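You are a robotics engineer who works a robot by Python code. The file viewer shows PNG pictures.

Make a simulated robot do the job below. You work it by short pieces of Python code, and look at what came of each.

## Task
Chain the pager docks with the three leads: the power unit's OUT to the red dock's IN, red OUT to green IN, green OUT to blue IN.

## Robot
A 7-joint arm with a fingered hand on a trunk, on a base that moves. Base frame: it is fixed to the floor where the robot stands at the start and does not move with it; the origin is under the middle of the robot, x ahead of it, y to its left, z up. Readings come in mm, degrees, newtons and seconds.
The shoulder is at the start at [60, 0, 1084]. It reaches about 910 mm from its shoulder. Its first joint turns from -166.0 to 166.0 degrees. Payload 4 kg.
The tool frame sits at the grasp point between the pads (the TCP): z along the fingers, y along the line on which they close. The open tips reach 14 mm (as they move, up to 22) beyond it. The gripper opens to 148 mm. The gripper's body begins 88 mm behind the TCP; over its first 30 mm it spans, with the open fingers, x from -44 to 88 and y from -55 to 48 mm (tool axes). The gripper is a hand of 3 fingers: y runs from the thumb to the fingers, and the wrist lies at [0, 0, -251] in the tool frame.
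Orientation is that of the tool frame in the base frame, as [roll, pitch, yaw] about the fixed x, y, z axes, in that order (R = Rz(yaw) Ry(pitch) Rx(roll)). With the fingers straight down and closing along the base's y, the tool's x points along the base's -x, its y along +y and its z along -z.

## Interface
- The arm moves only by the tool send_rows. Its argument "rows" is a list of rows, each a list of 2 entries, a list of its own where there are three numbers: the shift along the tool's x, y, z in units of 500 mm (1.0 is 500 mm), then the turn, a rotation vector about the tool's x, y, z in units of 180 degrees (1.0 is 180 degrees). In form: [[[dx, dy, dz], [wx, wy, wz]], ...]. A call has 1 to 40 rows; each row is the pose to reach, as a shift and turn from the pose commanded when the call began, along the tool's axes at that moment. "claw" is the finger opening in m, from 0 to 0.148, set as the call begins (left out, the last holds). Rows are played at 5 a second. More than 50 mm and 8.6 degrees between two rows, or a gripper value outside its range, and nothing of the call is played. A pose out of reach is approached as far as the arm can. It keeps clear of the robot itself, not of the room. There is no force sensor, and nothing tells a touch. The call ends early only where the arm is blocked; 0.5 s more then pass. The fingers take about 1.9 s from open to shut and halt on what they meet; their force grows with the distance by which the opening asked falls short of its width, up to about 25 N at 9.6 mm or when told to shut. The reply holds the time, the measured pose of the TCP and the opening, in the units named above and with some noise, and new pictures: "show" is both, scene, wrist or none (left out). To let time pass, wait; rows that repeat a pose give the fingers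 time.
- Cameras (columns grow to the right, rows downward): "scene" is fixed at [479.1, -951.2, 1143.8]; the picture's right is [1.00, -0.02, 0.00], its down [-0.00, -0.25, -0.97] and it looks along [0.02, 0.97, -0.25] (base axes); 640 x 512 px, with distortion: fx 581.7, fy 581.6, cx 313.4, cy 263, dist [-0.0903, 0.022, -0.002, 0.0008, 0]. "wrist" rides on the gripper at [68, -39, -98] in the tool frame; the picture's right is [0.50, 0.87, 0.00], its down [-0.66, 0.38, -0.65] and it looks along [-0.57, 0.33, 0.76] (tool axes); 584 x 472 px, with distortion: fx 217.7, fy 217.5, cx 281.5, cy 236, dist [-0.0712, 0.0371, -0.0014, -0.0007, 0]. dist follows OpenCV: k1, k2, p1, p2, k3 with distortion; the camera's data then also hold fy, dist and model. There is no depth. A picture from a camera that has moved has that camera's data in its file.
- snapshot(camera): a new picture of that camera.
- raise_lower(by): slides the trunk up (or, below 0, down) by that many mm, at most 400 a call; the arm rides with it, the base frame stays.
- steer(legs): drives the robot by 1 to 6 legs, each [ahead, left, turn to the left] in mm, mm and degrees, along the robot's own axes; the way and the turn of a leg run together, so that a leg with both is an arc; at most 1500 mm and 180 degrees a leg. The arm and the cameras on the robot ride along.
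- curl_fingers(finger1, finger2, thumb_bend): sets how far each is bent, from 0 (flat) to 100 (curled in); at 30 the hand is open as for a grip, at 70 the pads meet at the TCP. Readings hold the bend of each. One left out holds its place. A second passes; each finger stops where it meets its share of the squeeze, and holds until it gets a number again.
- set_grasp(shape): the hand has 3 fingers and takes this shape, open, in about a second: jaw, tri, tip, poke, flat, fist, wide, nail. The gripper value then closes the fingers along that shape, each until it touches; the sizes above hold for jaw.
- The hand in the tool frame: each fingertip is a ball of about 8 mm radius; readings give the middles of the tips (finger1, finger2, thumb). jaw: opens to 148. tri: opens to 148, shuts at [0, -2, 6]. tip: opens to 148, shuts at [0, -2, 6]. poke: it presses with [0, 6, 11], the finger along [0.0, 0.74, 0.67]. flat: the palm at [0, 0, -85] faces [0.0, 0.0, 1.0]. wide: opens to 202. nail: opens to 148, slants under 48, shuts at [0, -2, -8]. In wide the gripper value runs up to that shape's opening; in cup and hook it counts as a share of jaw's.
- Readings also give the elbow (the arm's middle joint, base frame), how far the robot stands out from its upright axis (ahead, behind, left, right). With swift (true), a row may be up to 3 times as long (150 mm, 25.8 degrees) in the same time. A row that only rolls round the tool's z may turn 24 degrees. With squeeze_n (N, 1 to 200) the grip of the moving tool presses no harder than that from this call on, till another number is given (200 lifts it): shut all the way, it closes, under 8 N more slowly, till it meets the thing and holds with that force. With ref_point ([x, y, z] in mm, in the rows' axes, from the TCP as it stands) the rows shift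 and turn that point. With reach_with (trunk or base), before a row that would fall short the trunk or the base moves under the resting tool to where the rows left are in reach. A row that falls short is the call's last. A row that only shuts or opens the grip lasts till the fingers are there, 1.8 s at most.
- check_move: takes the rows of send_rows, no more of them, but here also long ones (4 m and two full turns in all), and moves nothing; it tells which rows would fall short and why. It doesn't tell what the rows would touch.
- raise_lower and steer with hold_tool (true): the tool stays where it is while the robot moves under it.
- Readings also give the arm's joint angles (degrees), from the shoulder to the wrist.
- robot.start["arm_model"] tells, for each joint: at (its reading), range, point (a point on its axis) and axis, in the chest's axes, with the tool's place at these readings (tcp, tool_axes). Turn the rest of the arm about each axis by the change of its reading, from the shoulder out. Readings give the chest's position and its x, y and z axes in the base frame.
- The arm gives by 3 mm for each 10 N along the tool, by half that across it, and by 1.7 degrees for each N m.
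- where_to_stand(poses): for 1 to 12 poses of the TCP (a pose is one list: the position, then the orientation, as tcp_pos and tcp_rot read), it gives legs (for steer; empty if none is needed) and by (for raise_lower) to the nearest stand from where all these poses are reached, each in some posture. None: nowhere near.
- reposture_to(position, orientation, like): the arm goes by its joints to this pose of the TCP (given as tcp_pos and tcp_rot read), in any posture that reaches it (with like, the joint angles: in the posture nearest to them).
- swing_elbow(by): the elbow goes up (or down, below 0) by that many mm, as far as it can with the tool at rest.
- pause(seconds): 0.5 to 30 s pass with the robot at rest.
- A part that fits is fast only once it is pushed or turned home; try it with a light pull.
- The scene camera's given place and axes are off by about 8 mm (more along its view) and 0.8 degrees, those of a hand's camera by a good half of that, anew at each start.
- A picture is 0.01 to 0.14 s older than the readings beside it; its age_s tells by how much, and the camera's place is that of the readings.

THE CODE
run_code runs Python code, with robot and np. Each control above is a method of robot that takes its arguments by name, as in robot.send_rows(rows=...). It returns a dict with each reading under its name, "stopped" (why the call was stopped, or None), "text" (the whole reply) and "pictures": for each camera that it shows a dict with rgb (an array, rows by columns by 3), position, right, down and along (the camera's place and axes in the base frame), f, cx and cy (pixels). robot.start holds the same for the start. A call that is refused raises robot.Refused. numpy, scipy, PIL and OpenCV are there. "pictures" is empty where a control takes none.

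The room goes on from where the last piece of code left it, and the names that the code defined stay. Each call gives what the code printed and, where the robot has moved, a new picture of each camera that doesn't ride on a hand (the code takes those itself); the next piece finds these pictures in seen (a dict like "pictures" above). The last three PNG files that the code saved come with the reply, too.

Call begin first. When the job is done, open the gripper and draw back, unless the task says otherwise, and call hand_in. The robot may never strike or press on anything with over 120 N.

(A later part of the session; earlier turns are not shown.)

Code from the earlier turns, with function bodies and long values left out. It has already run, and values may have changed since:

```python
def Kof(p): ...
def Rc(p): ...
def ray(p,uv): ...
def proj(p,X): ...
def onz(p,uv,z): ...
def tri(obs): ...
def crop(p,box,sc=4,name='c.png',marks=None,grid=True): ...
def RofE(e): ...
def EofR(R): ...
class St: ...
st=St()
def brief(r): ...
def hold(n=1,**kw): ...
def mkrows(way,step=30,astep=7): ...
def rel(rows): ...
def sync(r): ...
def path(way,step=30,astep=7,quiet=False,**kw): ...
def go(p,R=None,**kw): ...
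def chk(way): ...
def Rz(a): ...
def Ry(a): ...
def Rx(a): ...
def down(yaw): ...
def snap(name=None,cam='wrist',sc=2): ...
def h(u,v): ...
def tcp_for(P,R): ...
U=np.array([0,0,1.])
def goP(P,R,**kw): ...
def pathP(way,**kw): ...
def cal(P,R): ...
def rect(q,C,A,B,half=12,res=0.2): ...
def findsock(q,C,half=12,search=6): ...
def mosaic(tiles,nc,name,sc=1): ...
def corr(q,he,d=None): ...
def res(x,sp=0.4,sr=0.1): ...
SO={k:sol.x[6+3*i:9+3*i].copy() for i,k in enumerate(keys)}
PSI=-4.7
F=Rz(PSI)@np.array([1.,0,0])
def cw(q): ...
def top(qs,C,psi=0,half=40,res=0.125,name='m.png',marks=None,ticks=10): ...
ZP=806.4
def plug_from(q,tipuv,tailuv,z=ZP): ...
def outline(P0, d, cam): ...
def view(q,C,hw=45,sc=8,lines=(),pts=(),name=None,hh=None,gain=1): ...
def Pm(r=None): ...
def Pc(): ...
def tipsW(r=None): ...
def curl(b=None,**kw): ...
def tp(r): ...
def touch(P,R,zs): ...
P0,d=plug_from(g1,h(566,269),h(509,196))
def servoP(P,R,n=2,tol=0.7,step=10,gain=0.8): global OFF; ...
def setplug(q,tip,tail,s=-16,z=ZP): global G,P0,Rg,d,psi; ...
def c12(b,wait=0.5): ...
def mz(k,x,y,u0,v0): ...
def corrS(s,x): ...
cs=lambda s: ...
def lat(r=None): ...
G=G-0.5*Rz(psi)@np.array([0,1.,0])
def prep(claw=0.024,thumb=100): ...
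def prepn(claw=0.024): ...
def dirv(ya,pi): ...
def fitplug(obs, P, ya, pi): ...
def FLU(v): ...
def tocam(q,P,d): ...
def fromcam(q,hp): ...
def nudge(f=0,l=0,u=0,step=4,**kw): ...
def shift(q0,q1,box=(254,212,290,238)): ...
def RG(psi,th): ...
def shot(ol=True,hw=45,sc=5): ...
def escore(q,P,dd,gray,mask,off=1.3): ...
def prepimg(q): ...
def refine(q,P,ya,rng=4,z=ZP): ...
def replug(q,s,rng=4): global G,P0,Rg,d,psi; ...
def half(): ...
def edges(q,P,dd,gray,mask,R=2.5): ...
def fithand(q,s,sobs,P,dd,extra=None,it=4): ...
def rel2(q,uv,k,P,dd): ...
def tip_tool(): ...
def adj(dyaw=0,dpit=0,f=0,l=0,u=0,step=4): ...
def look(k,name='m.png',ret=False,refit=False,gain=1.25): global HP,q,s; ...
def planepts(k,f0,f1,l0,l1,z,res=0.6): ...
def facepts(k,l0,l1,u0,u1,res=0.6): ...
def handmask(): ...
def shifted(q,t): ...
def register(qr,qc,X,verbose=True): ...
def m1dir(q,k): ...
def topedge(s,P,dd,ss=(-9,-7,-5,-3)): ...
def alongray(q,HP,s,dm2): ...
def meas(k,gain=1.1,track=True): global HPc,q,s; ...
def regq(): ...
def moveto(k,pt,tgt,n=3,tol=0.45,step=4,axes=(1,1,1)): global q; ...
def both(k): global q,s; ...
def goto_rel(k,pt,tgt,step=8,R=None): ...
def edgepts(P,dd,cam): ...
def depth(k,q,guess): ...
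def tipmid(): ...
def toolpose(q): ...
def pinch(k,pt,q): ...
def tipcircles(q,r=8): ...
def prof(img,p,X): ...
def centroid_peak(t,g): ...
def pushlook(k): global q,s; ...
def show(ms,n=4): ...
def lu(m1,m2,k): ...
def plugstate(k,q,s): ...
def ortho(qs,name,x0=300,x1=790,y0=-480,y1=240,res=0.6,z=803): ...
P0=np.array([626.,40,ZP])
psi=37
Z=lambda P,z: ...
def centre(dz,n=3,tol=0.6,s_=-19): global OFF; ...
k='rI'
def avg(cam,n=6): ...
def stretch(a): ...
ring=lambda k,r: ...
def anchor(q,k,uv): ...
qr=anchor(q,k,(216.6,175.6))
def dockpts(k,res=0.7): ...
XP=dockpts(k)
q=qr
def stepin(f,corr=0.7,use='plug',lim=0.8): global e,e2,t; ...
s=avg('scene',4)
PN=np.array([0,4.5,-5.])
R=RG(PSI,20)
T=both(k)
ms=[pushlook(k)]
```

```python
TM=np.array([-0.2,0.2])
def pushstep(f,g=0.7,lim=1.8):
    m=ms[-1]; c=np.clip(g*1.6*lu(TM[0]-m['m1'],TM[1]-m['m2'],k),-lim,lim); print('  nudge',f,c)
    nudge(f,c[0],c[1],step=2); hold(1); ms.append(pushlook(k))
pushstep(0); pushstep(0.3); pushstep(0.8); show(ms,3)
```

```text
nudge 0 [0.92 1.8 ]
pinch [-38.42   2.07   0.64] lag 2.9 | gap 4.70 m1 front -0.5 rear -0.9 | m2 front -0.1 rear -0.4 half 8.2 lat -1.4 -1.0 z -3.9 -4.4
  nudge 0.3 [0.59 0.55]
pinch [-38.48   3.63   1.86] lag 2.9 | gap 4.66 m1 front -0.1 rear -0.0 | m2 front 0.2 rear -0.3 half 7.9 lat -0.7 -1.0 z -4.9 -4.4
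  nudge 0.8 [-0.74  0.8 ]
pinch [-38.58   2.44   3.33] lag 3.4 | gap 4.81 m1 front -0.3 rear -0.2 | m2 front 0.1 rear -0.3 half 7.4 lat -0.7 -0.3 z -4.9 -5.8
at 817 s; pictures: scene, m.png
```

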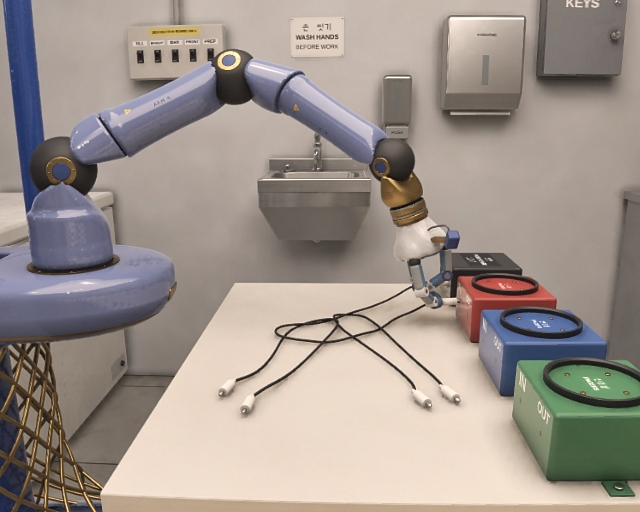

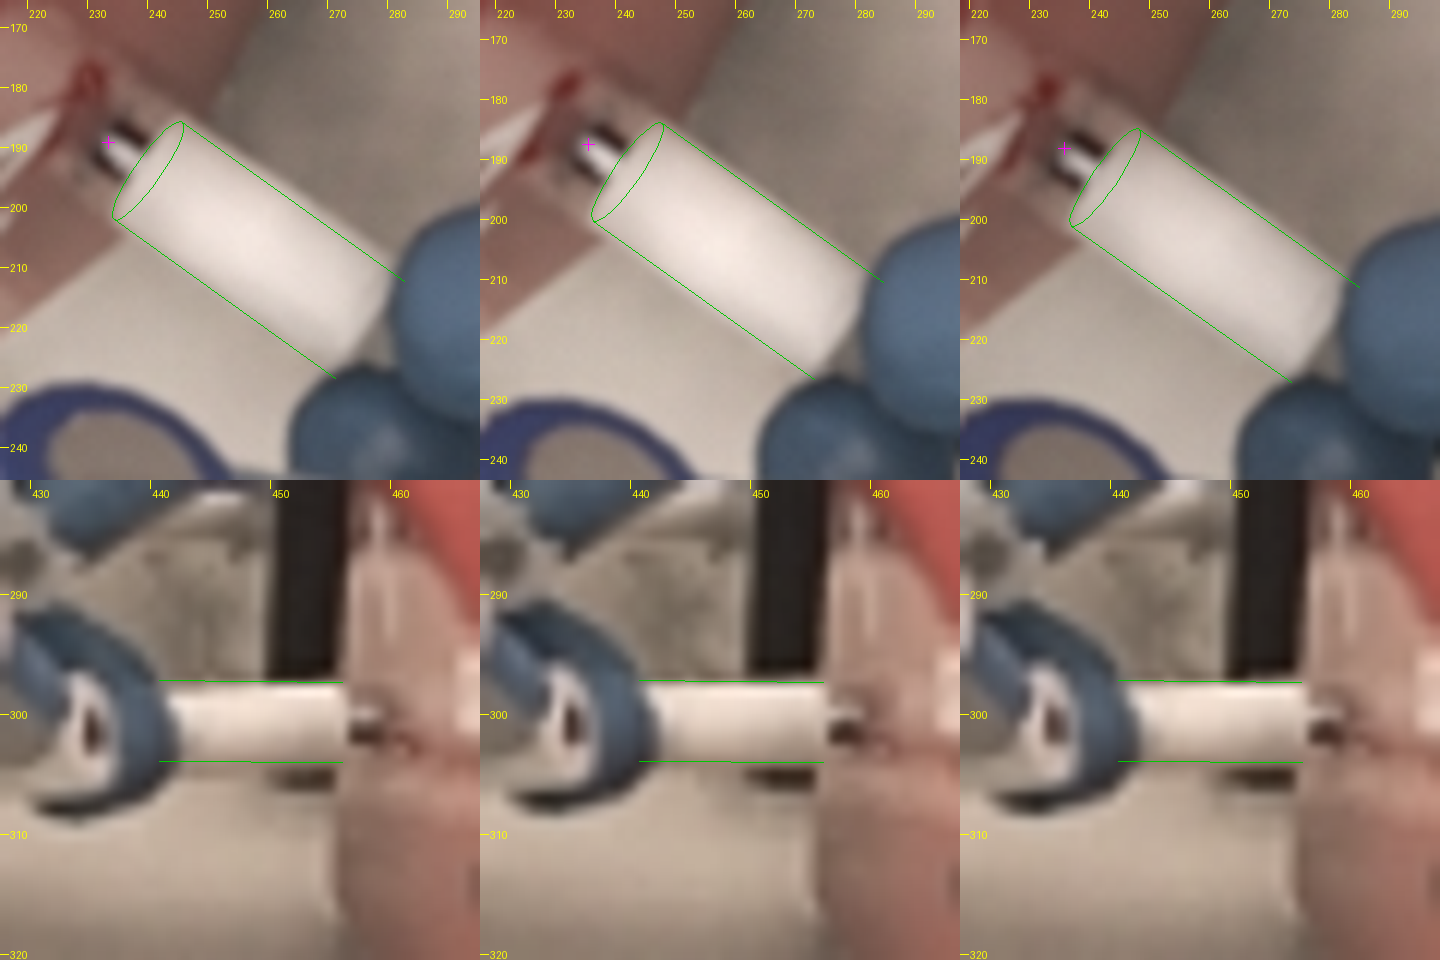

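```python
TM=np.array([-0.2,-0.2]); f0=ms[-1]['e'][0]
for i in range(6):
    pushstep(1.3,g=0.5,lim=0.8)
    if ms[-1]['e'][0]>-33 or ms[-1]['lag']>9: break
show(ms,4)
```

```text
nudge 1.3 [-0.05  0.11]
pinch [-38.87   1.66   2.84] lag 3.8 | gap 4.76 m1 front -0.3 rear -0.4 | m2 front -0.0 rear -0.3 half 7.8 lat 0.6 0.6 z -5.1 -4.6
  nudge 1.3 [0.13 0.06]
pinch [-38.1    2.22   2.57] lag 4.2 | gap 4.62 m1 front -0.3 rear -0.2 | m2 front 0.0 rear -0.3 half 7.9 lat 0.7 0.6 z -5.0 -4.6
  nudge 1.3 [-0.13  0.14]
pinch [-37.8    2.16   1.23] lag 5.0 | gap 4.60 m1 front -0.5 rear -0.8 | m2 front -0.1 rear -0.5 half 7.9 lat 1.7 0.6 z -4.2 -3.7
  nudge 1.3 [0.46 0.13]
pinch [-36.83   2.08   1.66] lag 5.1 | gap 4.47 m1 front -0.4 rear -0.6 | m2 front -0.1 rear -0.5 half 7.8 lat 1.7 1.1 z -4.1 -3.7
  nudge 1.3 [0.29 0.14]
pinch [-35.69   2.23   1.55] lag 5.2 | gap 4.26 m1 front -0.4 rear -0.8 | m2 front -0.1 rear -0.7 half 7.8 lat 1.7 1.1 z -4.1 -3.7
  nudge 1.3 [0.34 0.29]
pinch [-36.7    1.52   2.24] lag 5.6 | gap 4.39 m1 front -0.2 rear -0.6 | m2 front -0.1 rear -0.8 half 7.8 lat 3.3 2.7 z -4.7 -4.3
at 822 s; pictures: scene, m.png
```

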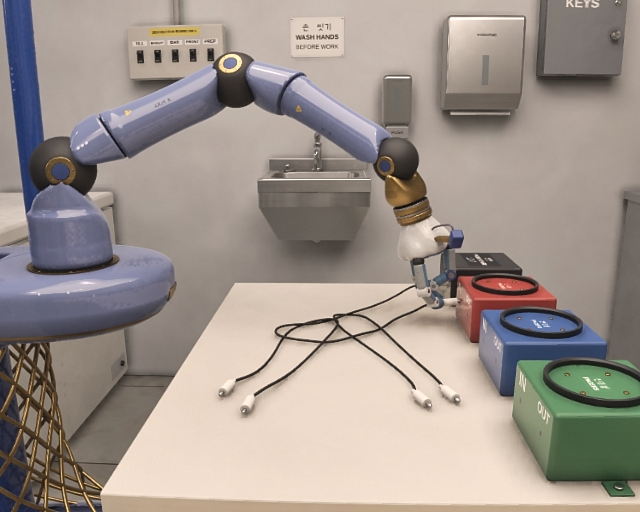

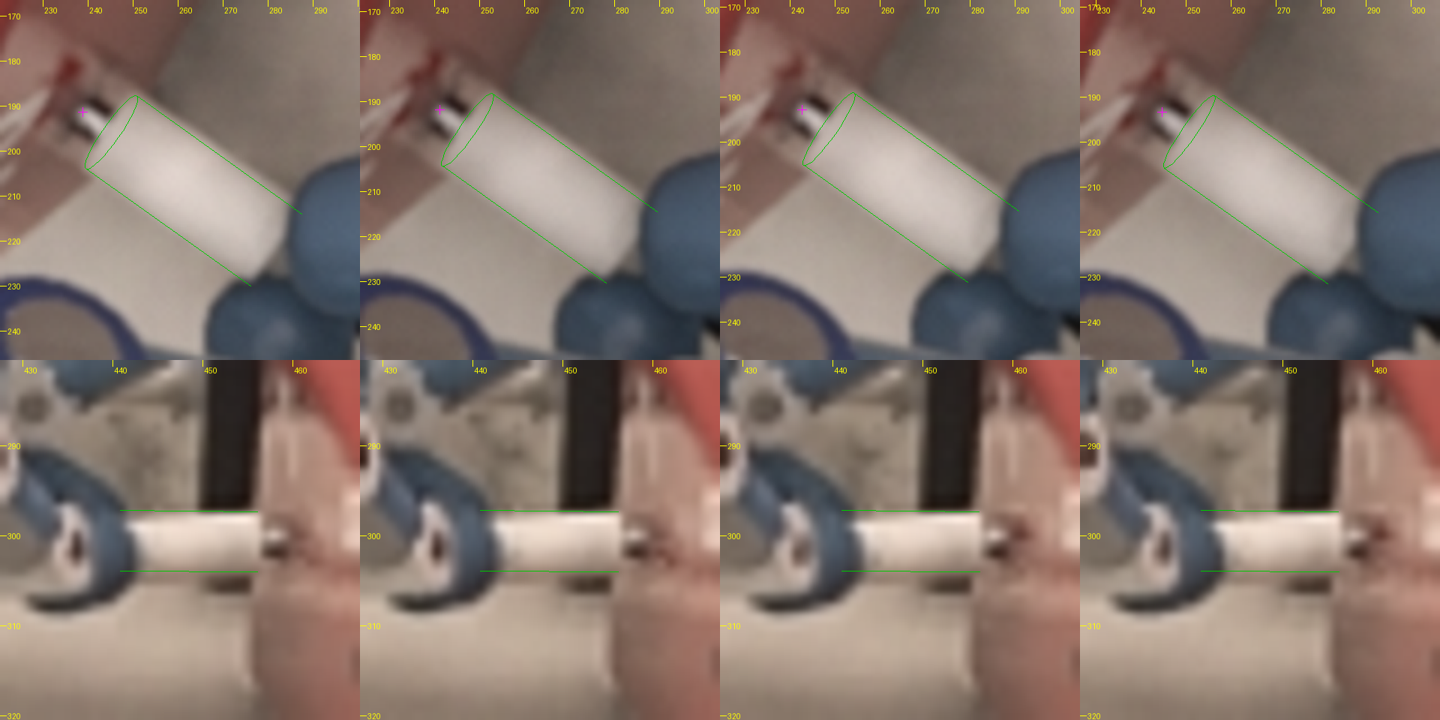

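```python
TM=np.array([-0.1,0.0])
for f in (0.3,1.0,1.2,1.2):
    pushstep(f,g=0.8,lim=1.0)
    if ms[-1]['e'][0]>-33.5 or ms[-1]['lag']>9: break
show(ms,4)
```

```text
nudge 0.3 [0.07 1.  ]
pinch [-35.91   1.61   2.66] lag 5.1 | gap 3.45 m1 front -0.2 rear -0.3 | m2 front -0.0 rear -0.4 half 7.8 lat 3.3 2.7 z -4.7 -4.3
  nudge 1.0 [0.1  0.44]
pinch [-33.05   2.07   2.96] lag 4.3 | gap 1.45 m1 front -0.1 rear 0.0 | m2 front 0.3 rear -0.2 half 8.0 lat 3.3 1.0 z -4.7 -3.1
at 823 s; pictures: scene, m.png
```

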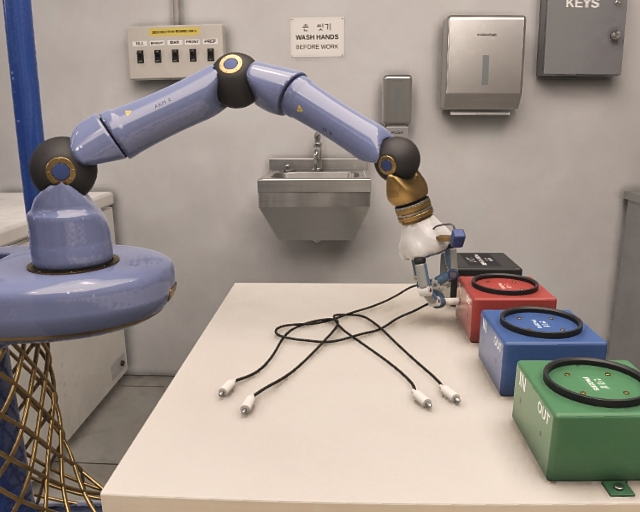

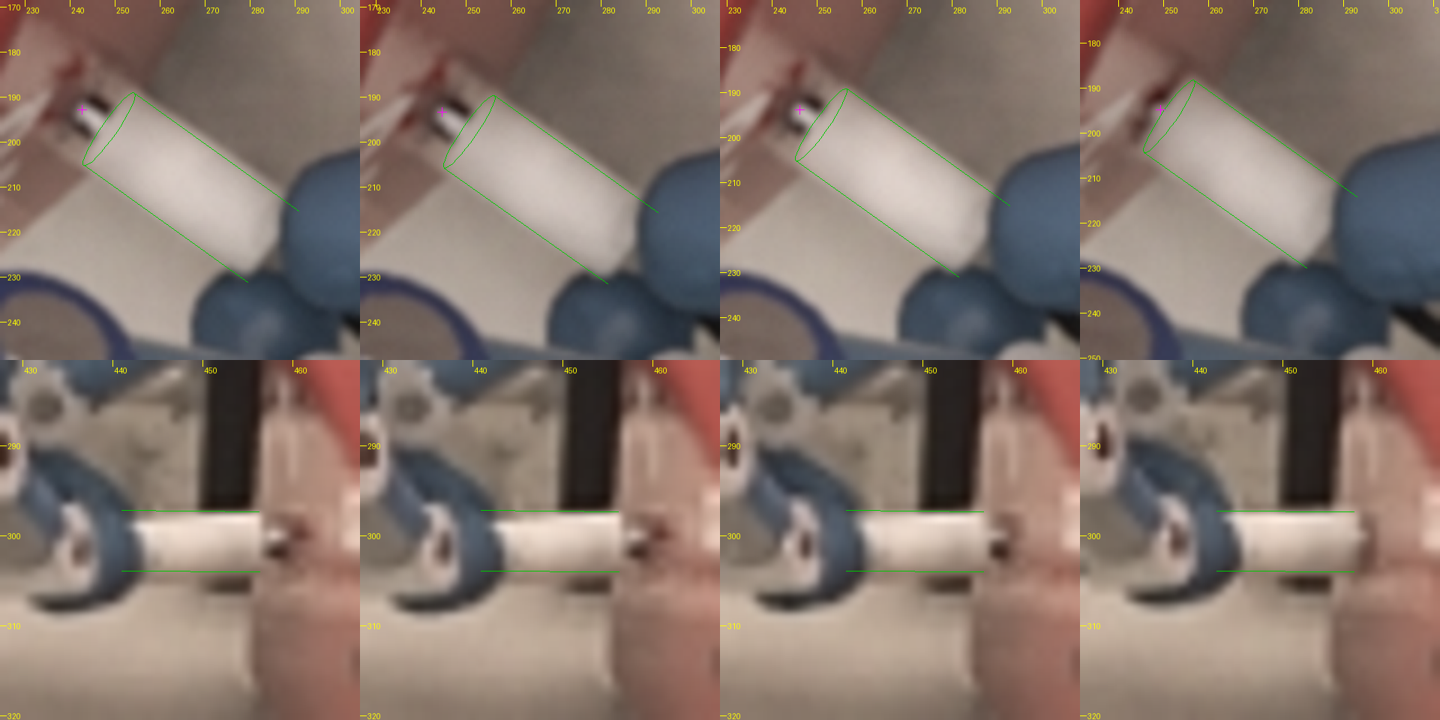

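```python
for f in (1.2,1.2,1.2):
    nudge(f,0,0); hold(1); ms.append(pushlook(k))
    if ms[-1]['lag']>6.5: break
show(ms,4)
```

```text
pinch [-32.38   1.97   2.91] lag 4.8 | gap 3.07 m1 front -0.2 rear -0.1 | m2 front 0.1 rear -0.3 half 8.0 lat 3.3 1.0 z -4.7 -3.1
pinch [-32.78   2.06   3.31] lag 5.8 | gap 3.43 m1 front -0.3 rear -0.2 | m2 front 0.1 rear -0.3 half 8.1 lat 3.3 1.8 z -4.7 -4.1
pinch [-32.35   2.59   3.03] lag 6.2 | gap 3.56 m1 front -0.1 rear 0.0 | m2 front 0.0 rear -0.3 half 7.8 lat 4.4 1.8 z -3.9 -4.1
at 826 s; pictures: scene, m.png
```

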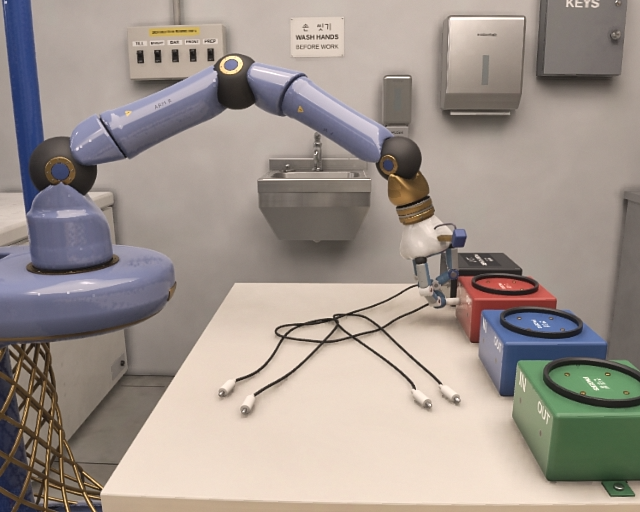

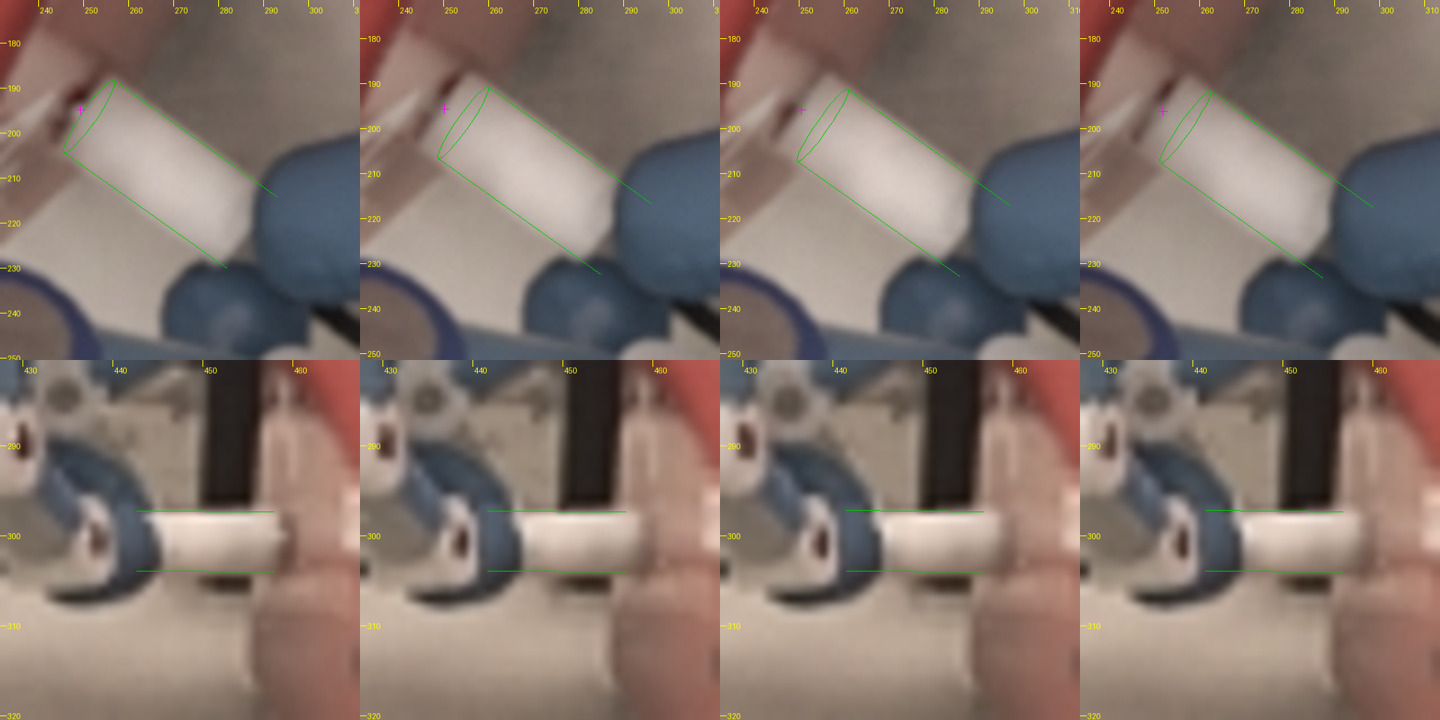

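```python
nudge(-7,0,-0.7,step=2); hold(1); ms.append(pushlook(k))
nudge(-5,0,0,step=2); hold(1); ms.append(pushlook(k))
c12(60,0.8); nudge(-4,0,45,step=6); hold(1); ms.append(pushlook(k)); show(ms,3)
```

```text
pinch [-31.96   1.98   3.1 ] lag 2.6 | gap 3.42 m1 front -0.0 rear -0.1 | m2 front 0.2 rear -0.3 half 7.9 lat -0.5 -0.4 z -4.3 -3.9
pinch [-32.87   3.18   5.63] lag 1.0 | gap 3.84 m1 front 0.5 rear 1.1 | m2 front 1.5 rear 1.4 half 7.8 lat -2.4 -3.7 z -4.9 -5.3
c 60 [60.0, 60.0, 100.0] [[22.6, 12.9, 4.9], [-23.1, 12.9, 6.3]] [830.29 828.82]
pinch [-44.09   2.91  37.27] lag 0.7 | gap 3.84 m1 front 0.9 rear 1.3 | m2 front 1.5 rear 1.4 half 22.9 lat -0.1 -0.4 z 4.9 6.3
at 832 s; pictures: scene, m.png
```

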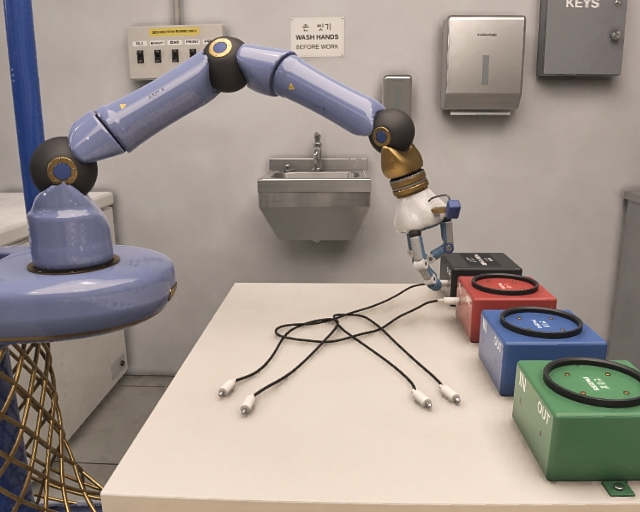

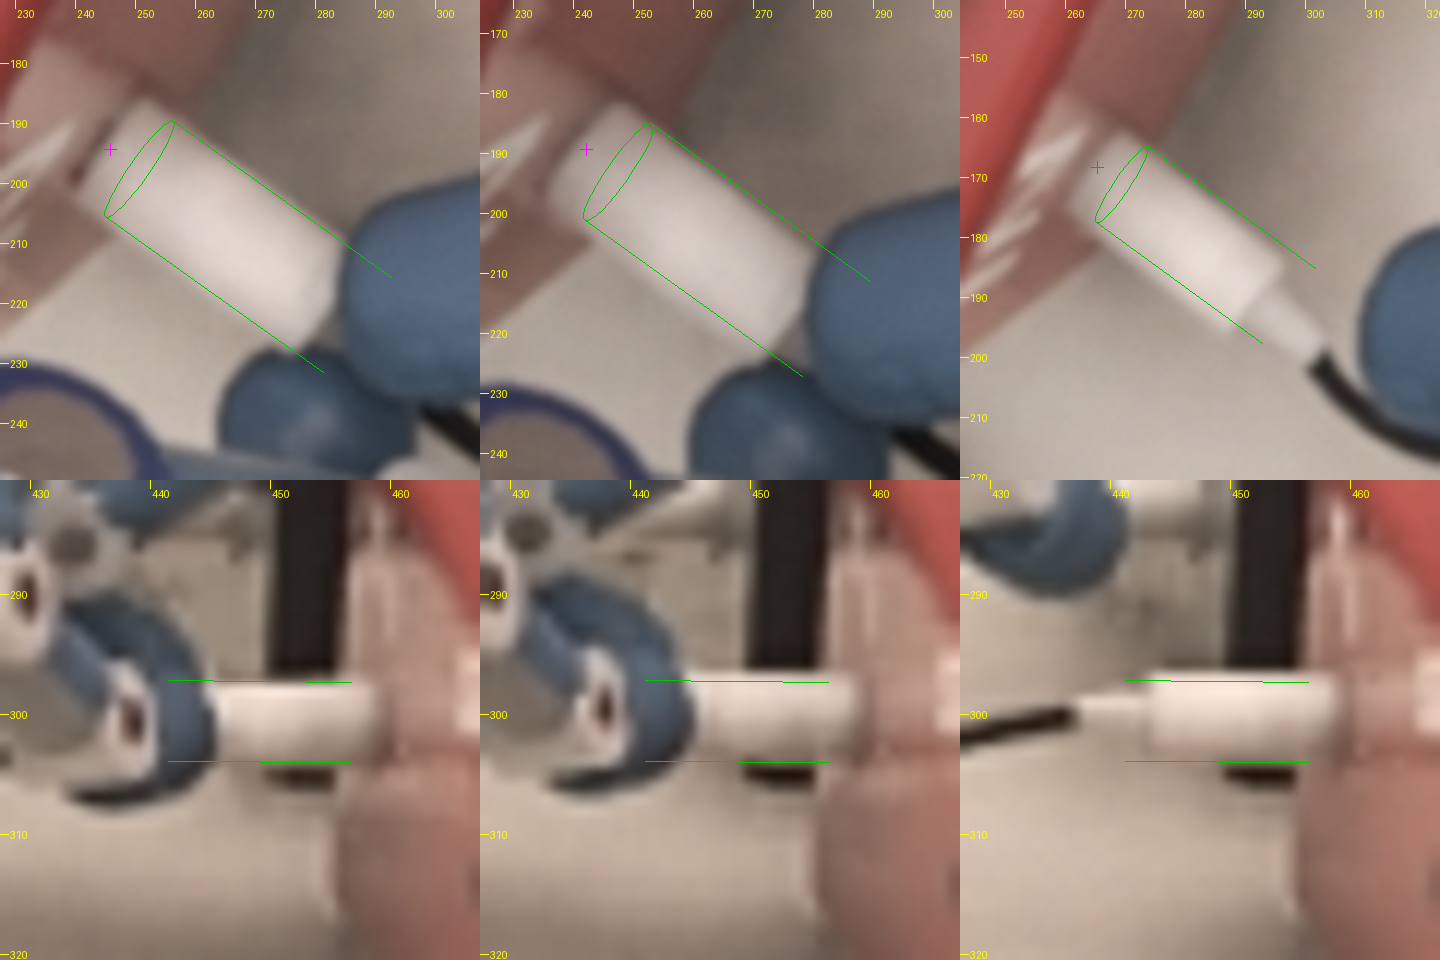

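```python
goto_rel(k,PN,(-20,10,52),step=8); hold(2)
q=register(qr,avg('wrist',4),XP); s=avg('scene',6)
print(FLU(q['position']-SO[k]))
mosaic([view(q,SO[k]-14*F,36,10,outline(SO[k],F,q['position'])[2:],pts=[SO[k]]),view(s,SO[k]-16*F,18,20,outline(SO[k],F,s['position'])[2:],pts=[SO[k]]),
        view(q,SO['pO']-14*F,36,10,outline(SO['pO'],F,q['position'])[2:],pts=[SO['pO']]),view(s,SO['pO']-16*F,18,20,outline(SO['pO'],F,s['position'])[2:],pts=[SO['pO']])],2,'m.png')
```

```text
reg n 4842 t [ 0.33 -0.72  3.21] ncc 0.732
[-14.18 -57.25 160.97]
at 834 s; pictures: scene, m.png
```

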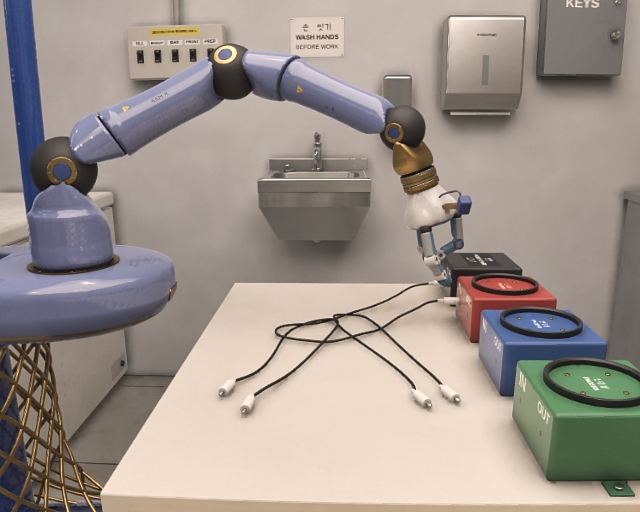

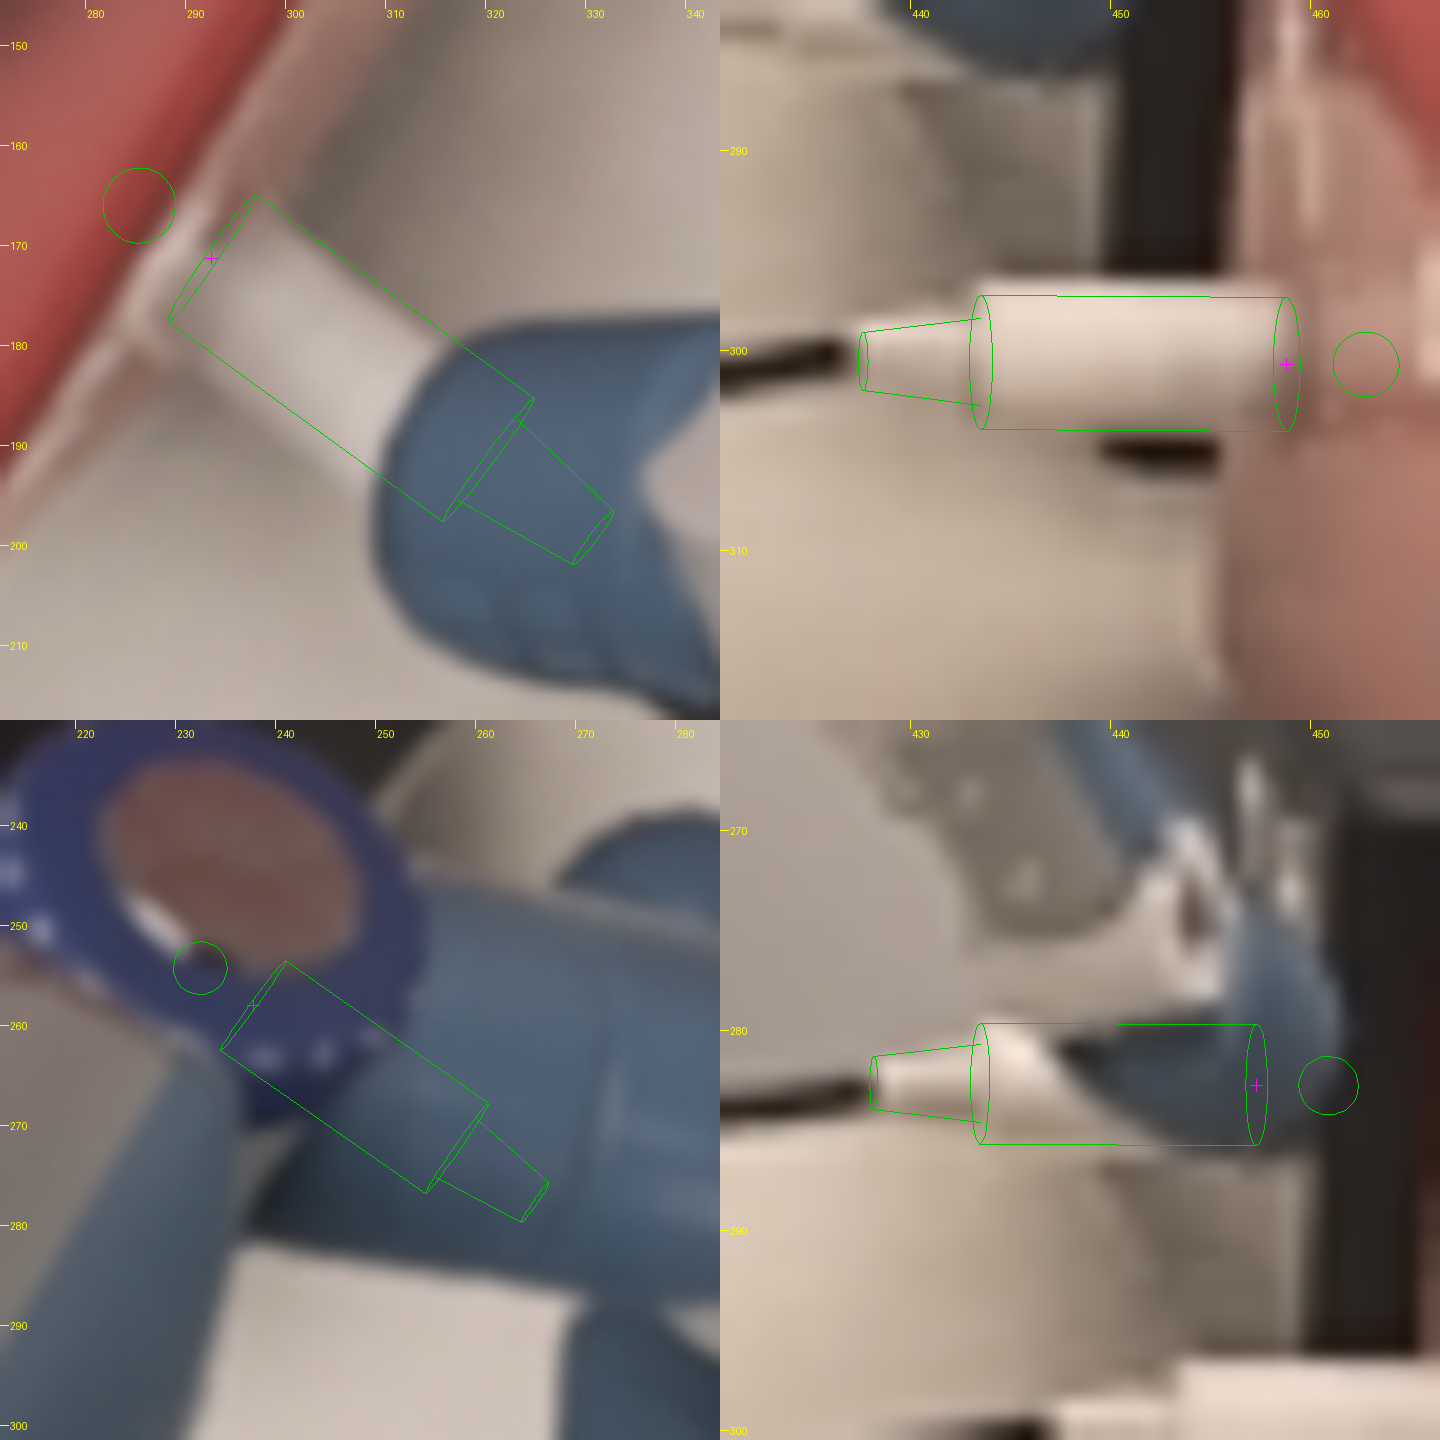

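```python
nudge(-110,-20,70,step=20)
hold(1,squeeze_n=200); robot.curl_fingers(finger1=55,finger2=55); robot.set_grasp(shape='nail'); hold(4,claw=0.030,squeeze_n=8)
r=robot.steer(legs=[[0,-125,0]]); sync(r); print(r['robot x, y, heading'],r['stopped'])
PT=np.array([0,-4.3,-8.]); R=down(-75)
r=robot.reposture_to(position=list(tcp_for(np.array([620,-260,940.]),R)),orientation=list(EofR(R)),like=[10,40,-10,85,10,55,-20]); sync(r); brief(r)
q=cw(snap('w'))
```

```text
[6.3, -64.8, 0.4] None
t 845.9 pos [624.4, -259.6, 931.4] rot [179.9, 0.1, 105.0] gap 30.2 stop None J [18.2, 47.3, -2.6, 63.4, 2.0, 69.2, -35.3]
at 846 s; pictures: scene, w.png
```

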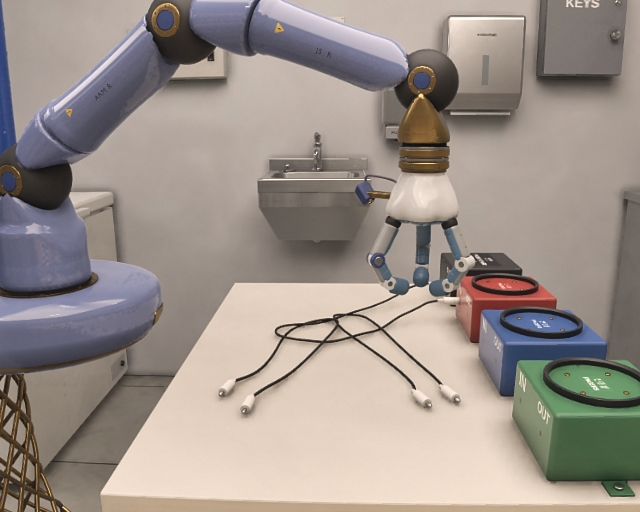

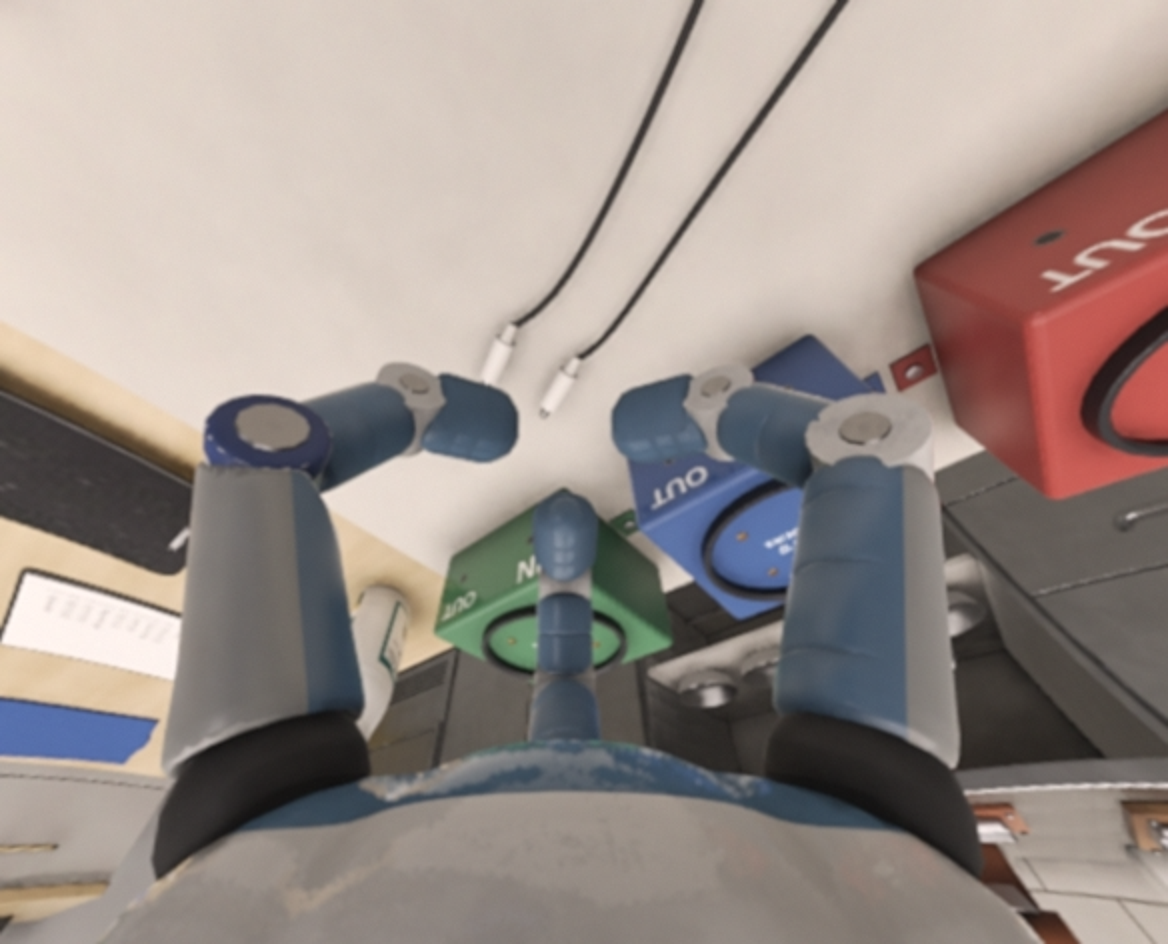

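```python
s=cs(snap(cam='scene'))
setplug(q,h(543,414),h(579,358),-13); replug(q,-13,4); PB2,psB2=P0.copy(),psi
b1=onz(q,h(514,325),ZP); b1b=onz(q,h(491,376),ZP); print(b1,b1b)
nl=np.cross(U,d); print((b1-G)@d,(b1-G)@nl,(b1b-G)@d,(b1b-G)@nl)
mosaic([view(q,P0-10*d,40,8,outline(P0,d,q['position'])),view(s,P0-20*F,32,10,outline(P0,d,s['position']))],2,'m.png')
```

```text
len 43.19627685860516
plug [ 661.58 -311.93  806.4 ] -74.7
refine: moved [ 0.19 -0.76  0.  ] dyaw 1.8 score 22.2
plug [ 661.77 -312.69  806.4 ] -72.9
[ 613.54 -287.94  806.4 ] [ 624.06 -320.51  806.4 ]
-24.800638031896654 -38.85407521956169 9.423067614651364 -38.349887535517446
at 846 s; pictures: m.png
```

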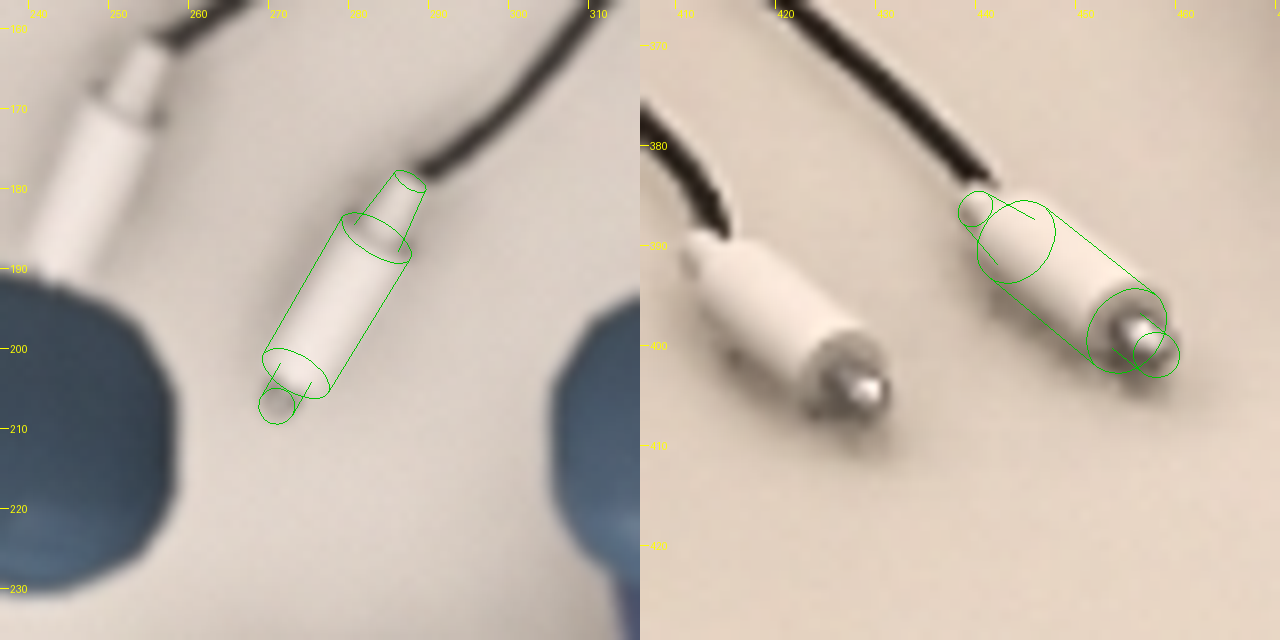

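```python
import io,contextlib
def quiet(f,*a,**kw):
    with contextlib.redirect_stdout(io.StringIO()): return f(*a,**kw)
def ngrab(rng=4):
    global PT,q
    PT=np.array([0,-4.3,-8.]); g=P0-13*d
    goP(g+45*U,down(psi),step=15,quiet=True); hold(1); q=cw(snap()); replug(q,-13,rng); T.append(view(q,G,70,4,outline(P0,d,q['position'])))
    p,R=toolpose(q); go(st.p+st.R@PT+(G+15*U-(p+R@PT))-down(psi)@PT,down(psi),step=8,quiet=True)
    for i in range(2):
        hold(1); q=cw(snap()); quiet(replug,q,-13,2); p,R=toolpose(q); e=G+15*U-(p+R@PT); print('  err',e,'psi %.1f'%psi)
        if np.abs(e).max()<1.2 or i==1: break
        go(st.p+st.R@PT+e*0.8-down(psi)@PT,down(psi),quiet=True,step=5)
    T.append(view(q,G,70,4,outline(P0,d,q['position'])))
    go(st.p+e*0.6-12.5*U,step=4,quiet=True); print(Pm()-G,tipsW()[:,2])
    r=hold(8,claw=0,squeeze_n=8); print(tp(r)); shot(hw=70,sc=4)
    go(st.p+12*U,step=4,quiet=True); print(tp(st.last)); shot(False,hw=70,sc=4)
def nlay(Gt,ya,up=45):
    R=down(ya)
    goP(Z(Gt,820),R,step=8,quiet=True); hold(1); e=Pm()-Z(Gt,820)
    go(st.p-np.array([0,0,10.5+e[2]*.7]),step=3,quiet=True); print(Pm(),tipsW()[:,2])
    r=hold(6,claw=0.030); shot(False,hw=70,sc=4)
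    go(st.p+up*U,step=8,quiet=True); hold(1); return shot(False,hw=70,sc=4)
T=[]
d=(b1b-b1)/np.linalg.norm(b1b-b1); psi=np.degrees(np.arctan2(d[1],d[0])); P0=b1+36*d
ngrab(); mosaic(T,2,'m.png')
```

```text
refine: moved [0.92 1.2  0.  ] dyaw 0.5 score 24.8
plug [ 625.52 -321.    806.4 ] -71.6
  err [-0.09  0.12 -0.89] psi -72.0
[-1.43 -0.35  1.41] [806.97 807.75 807.68]
[72.0, 73.0, 58.0] [[12.2, 8.1, -8.6], [-11.1, 6.5, -10.7], [0.5, -16.8, -9.3]] gap 16.8
[72.0, 73.0, 58.0] [[11.8, 6.5, -8.5], [-12.0, 7.1, -9.8], [0.5, -16.8, -9.3]] gap 16.3
at 854 s; pictures: scene, m.png
```

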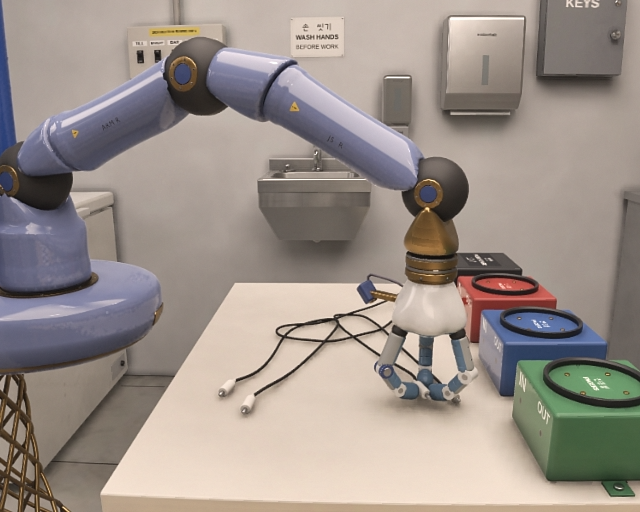

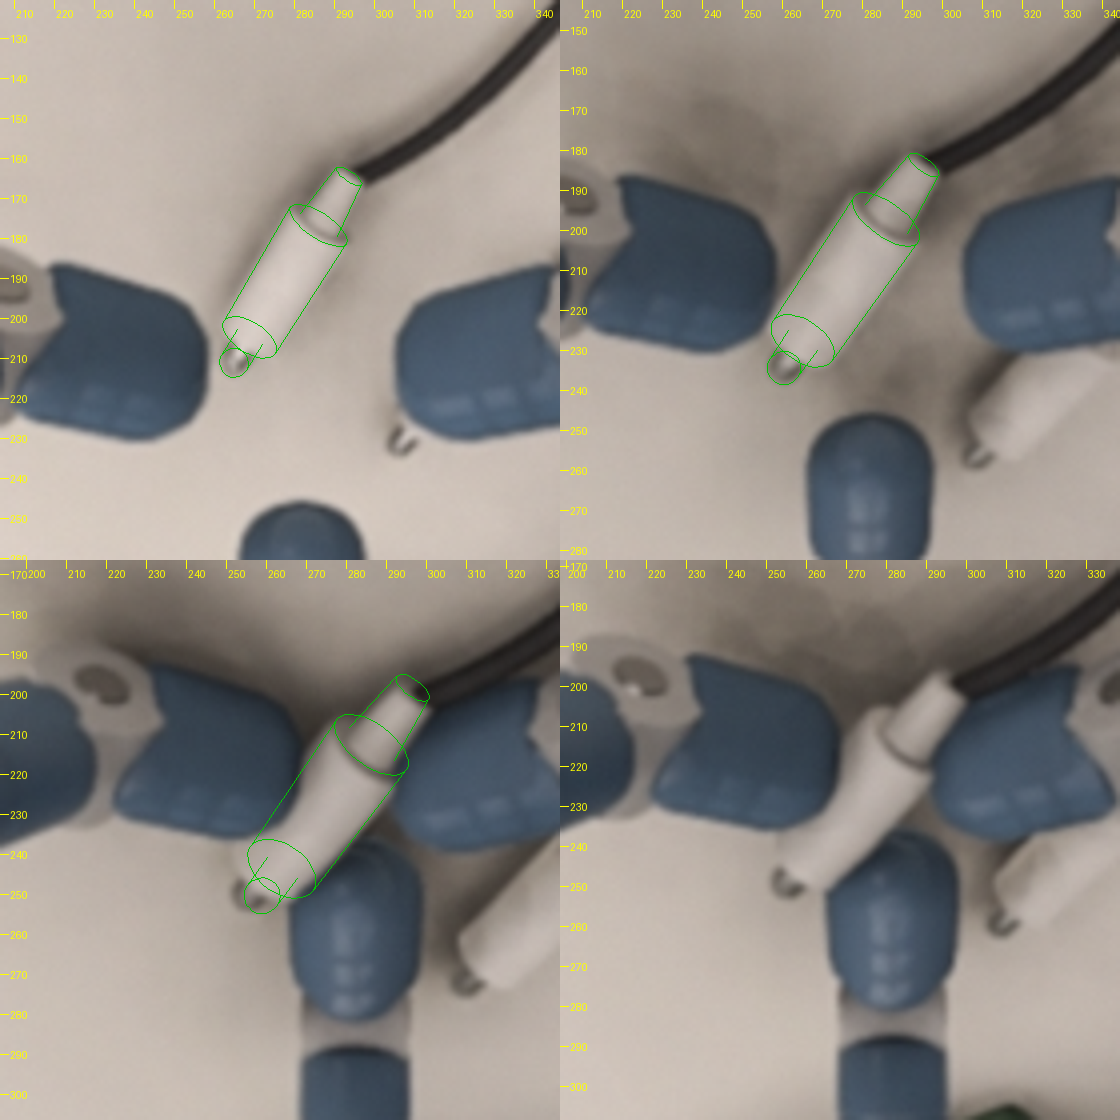

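```python
T=[]
goP(np.array([590,-340,828.]),down(-60),step=6,astep=3,quiet=True); print(tp(st.last))
q=nlay(np.array([590,-340,0.]),-60)
print('B1 ~',Pm())
P0,psi=PB2.copy(),psB2; d=dirv(psi,0)
goP(P0-13*d+50*U,down(psi),step=15,quiet=True); q=cw(snap('w'))
T.append(view(q,P0-13*d,70,4,outline(P0,d,q['position'])))
mosaic(T,3,'m.png')
```

```text
[72.0, 73.0, 58.0] [[11.8, 6.5, -8.5], [-12.1, 6.3, -9.2], [0.5, -16.8, -9.3]] gap 16.5
[ 589.27 -338.37  810.09] [810.65 811.27 811.37]
B1 ~ [ 590.06 -339.46  855.39]
at 864 s; pictures: scene, w.png, m.png
```

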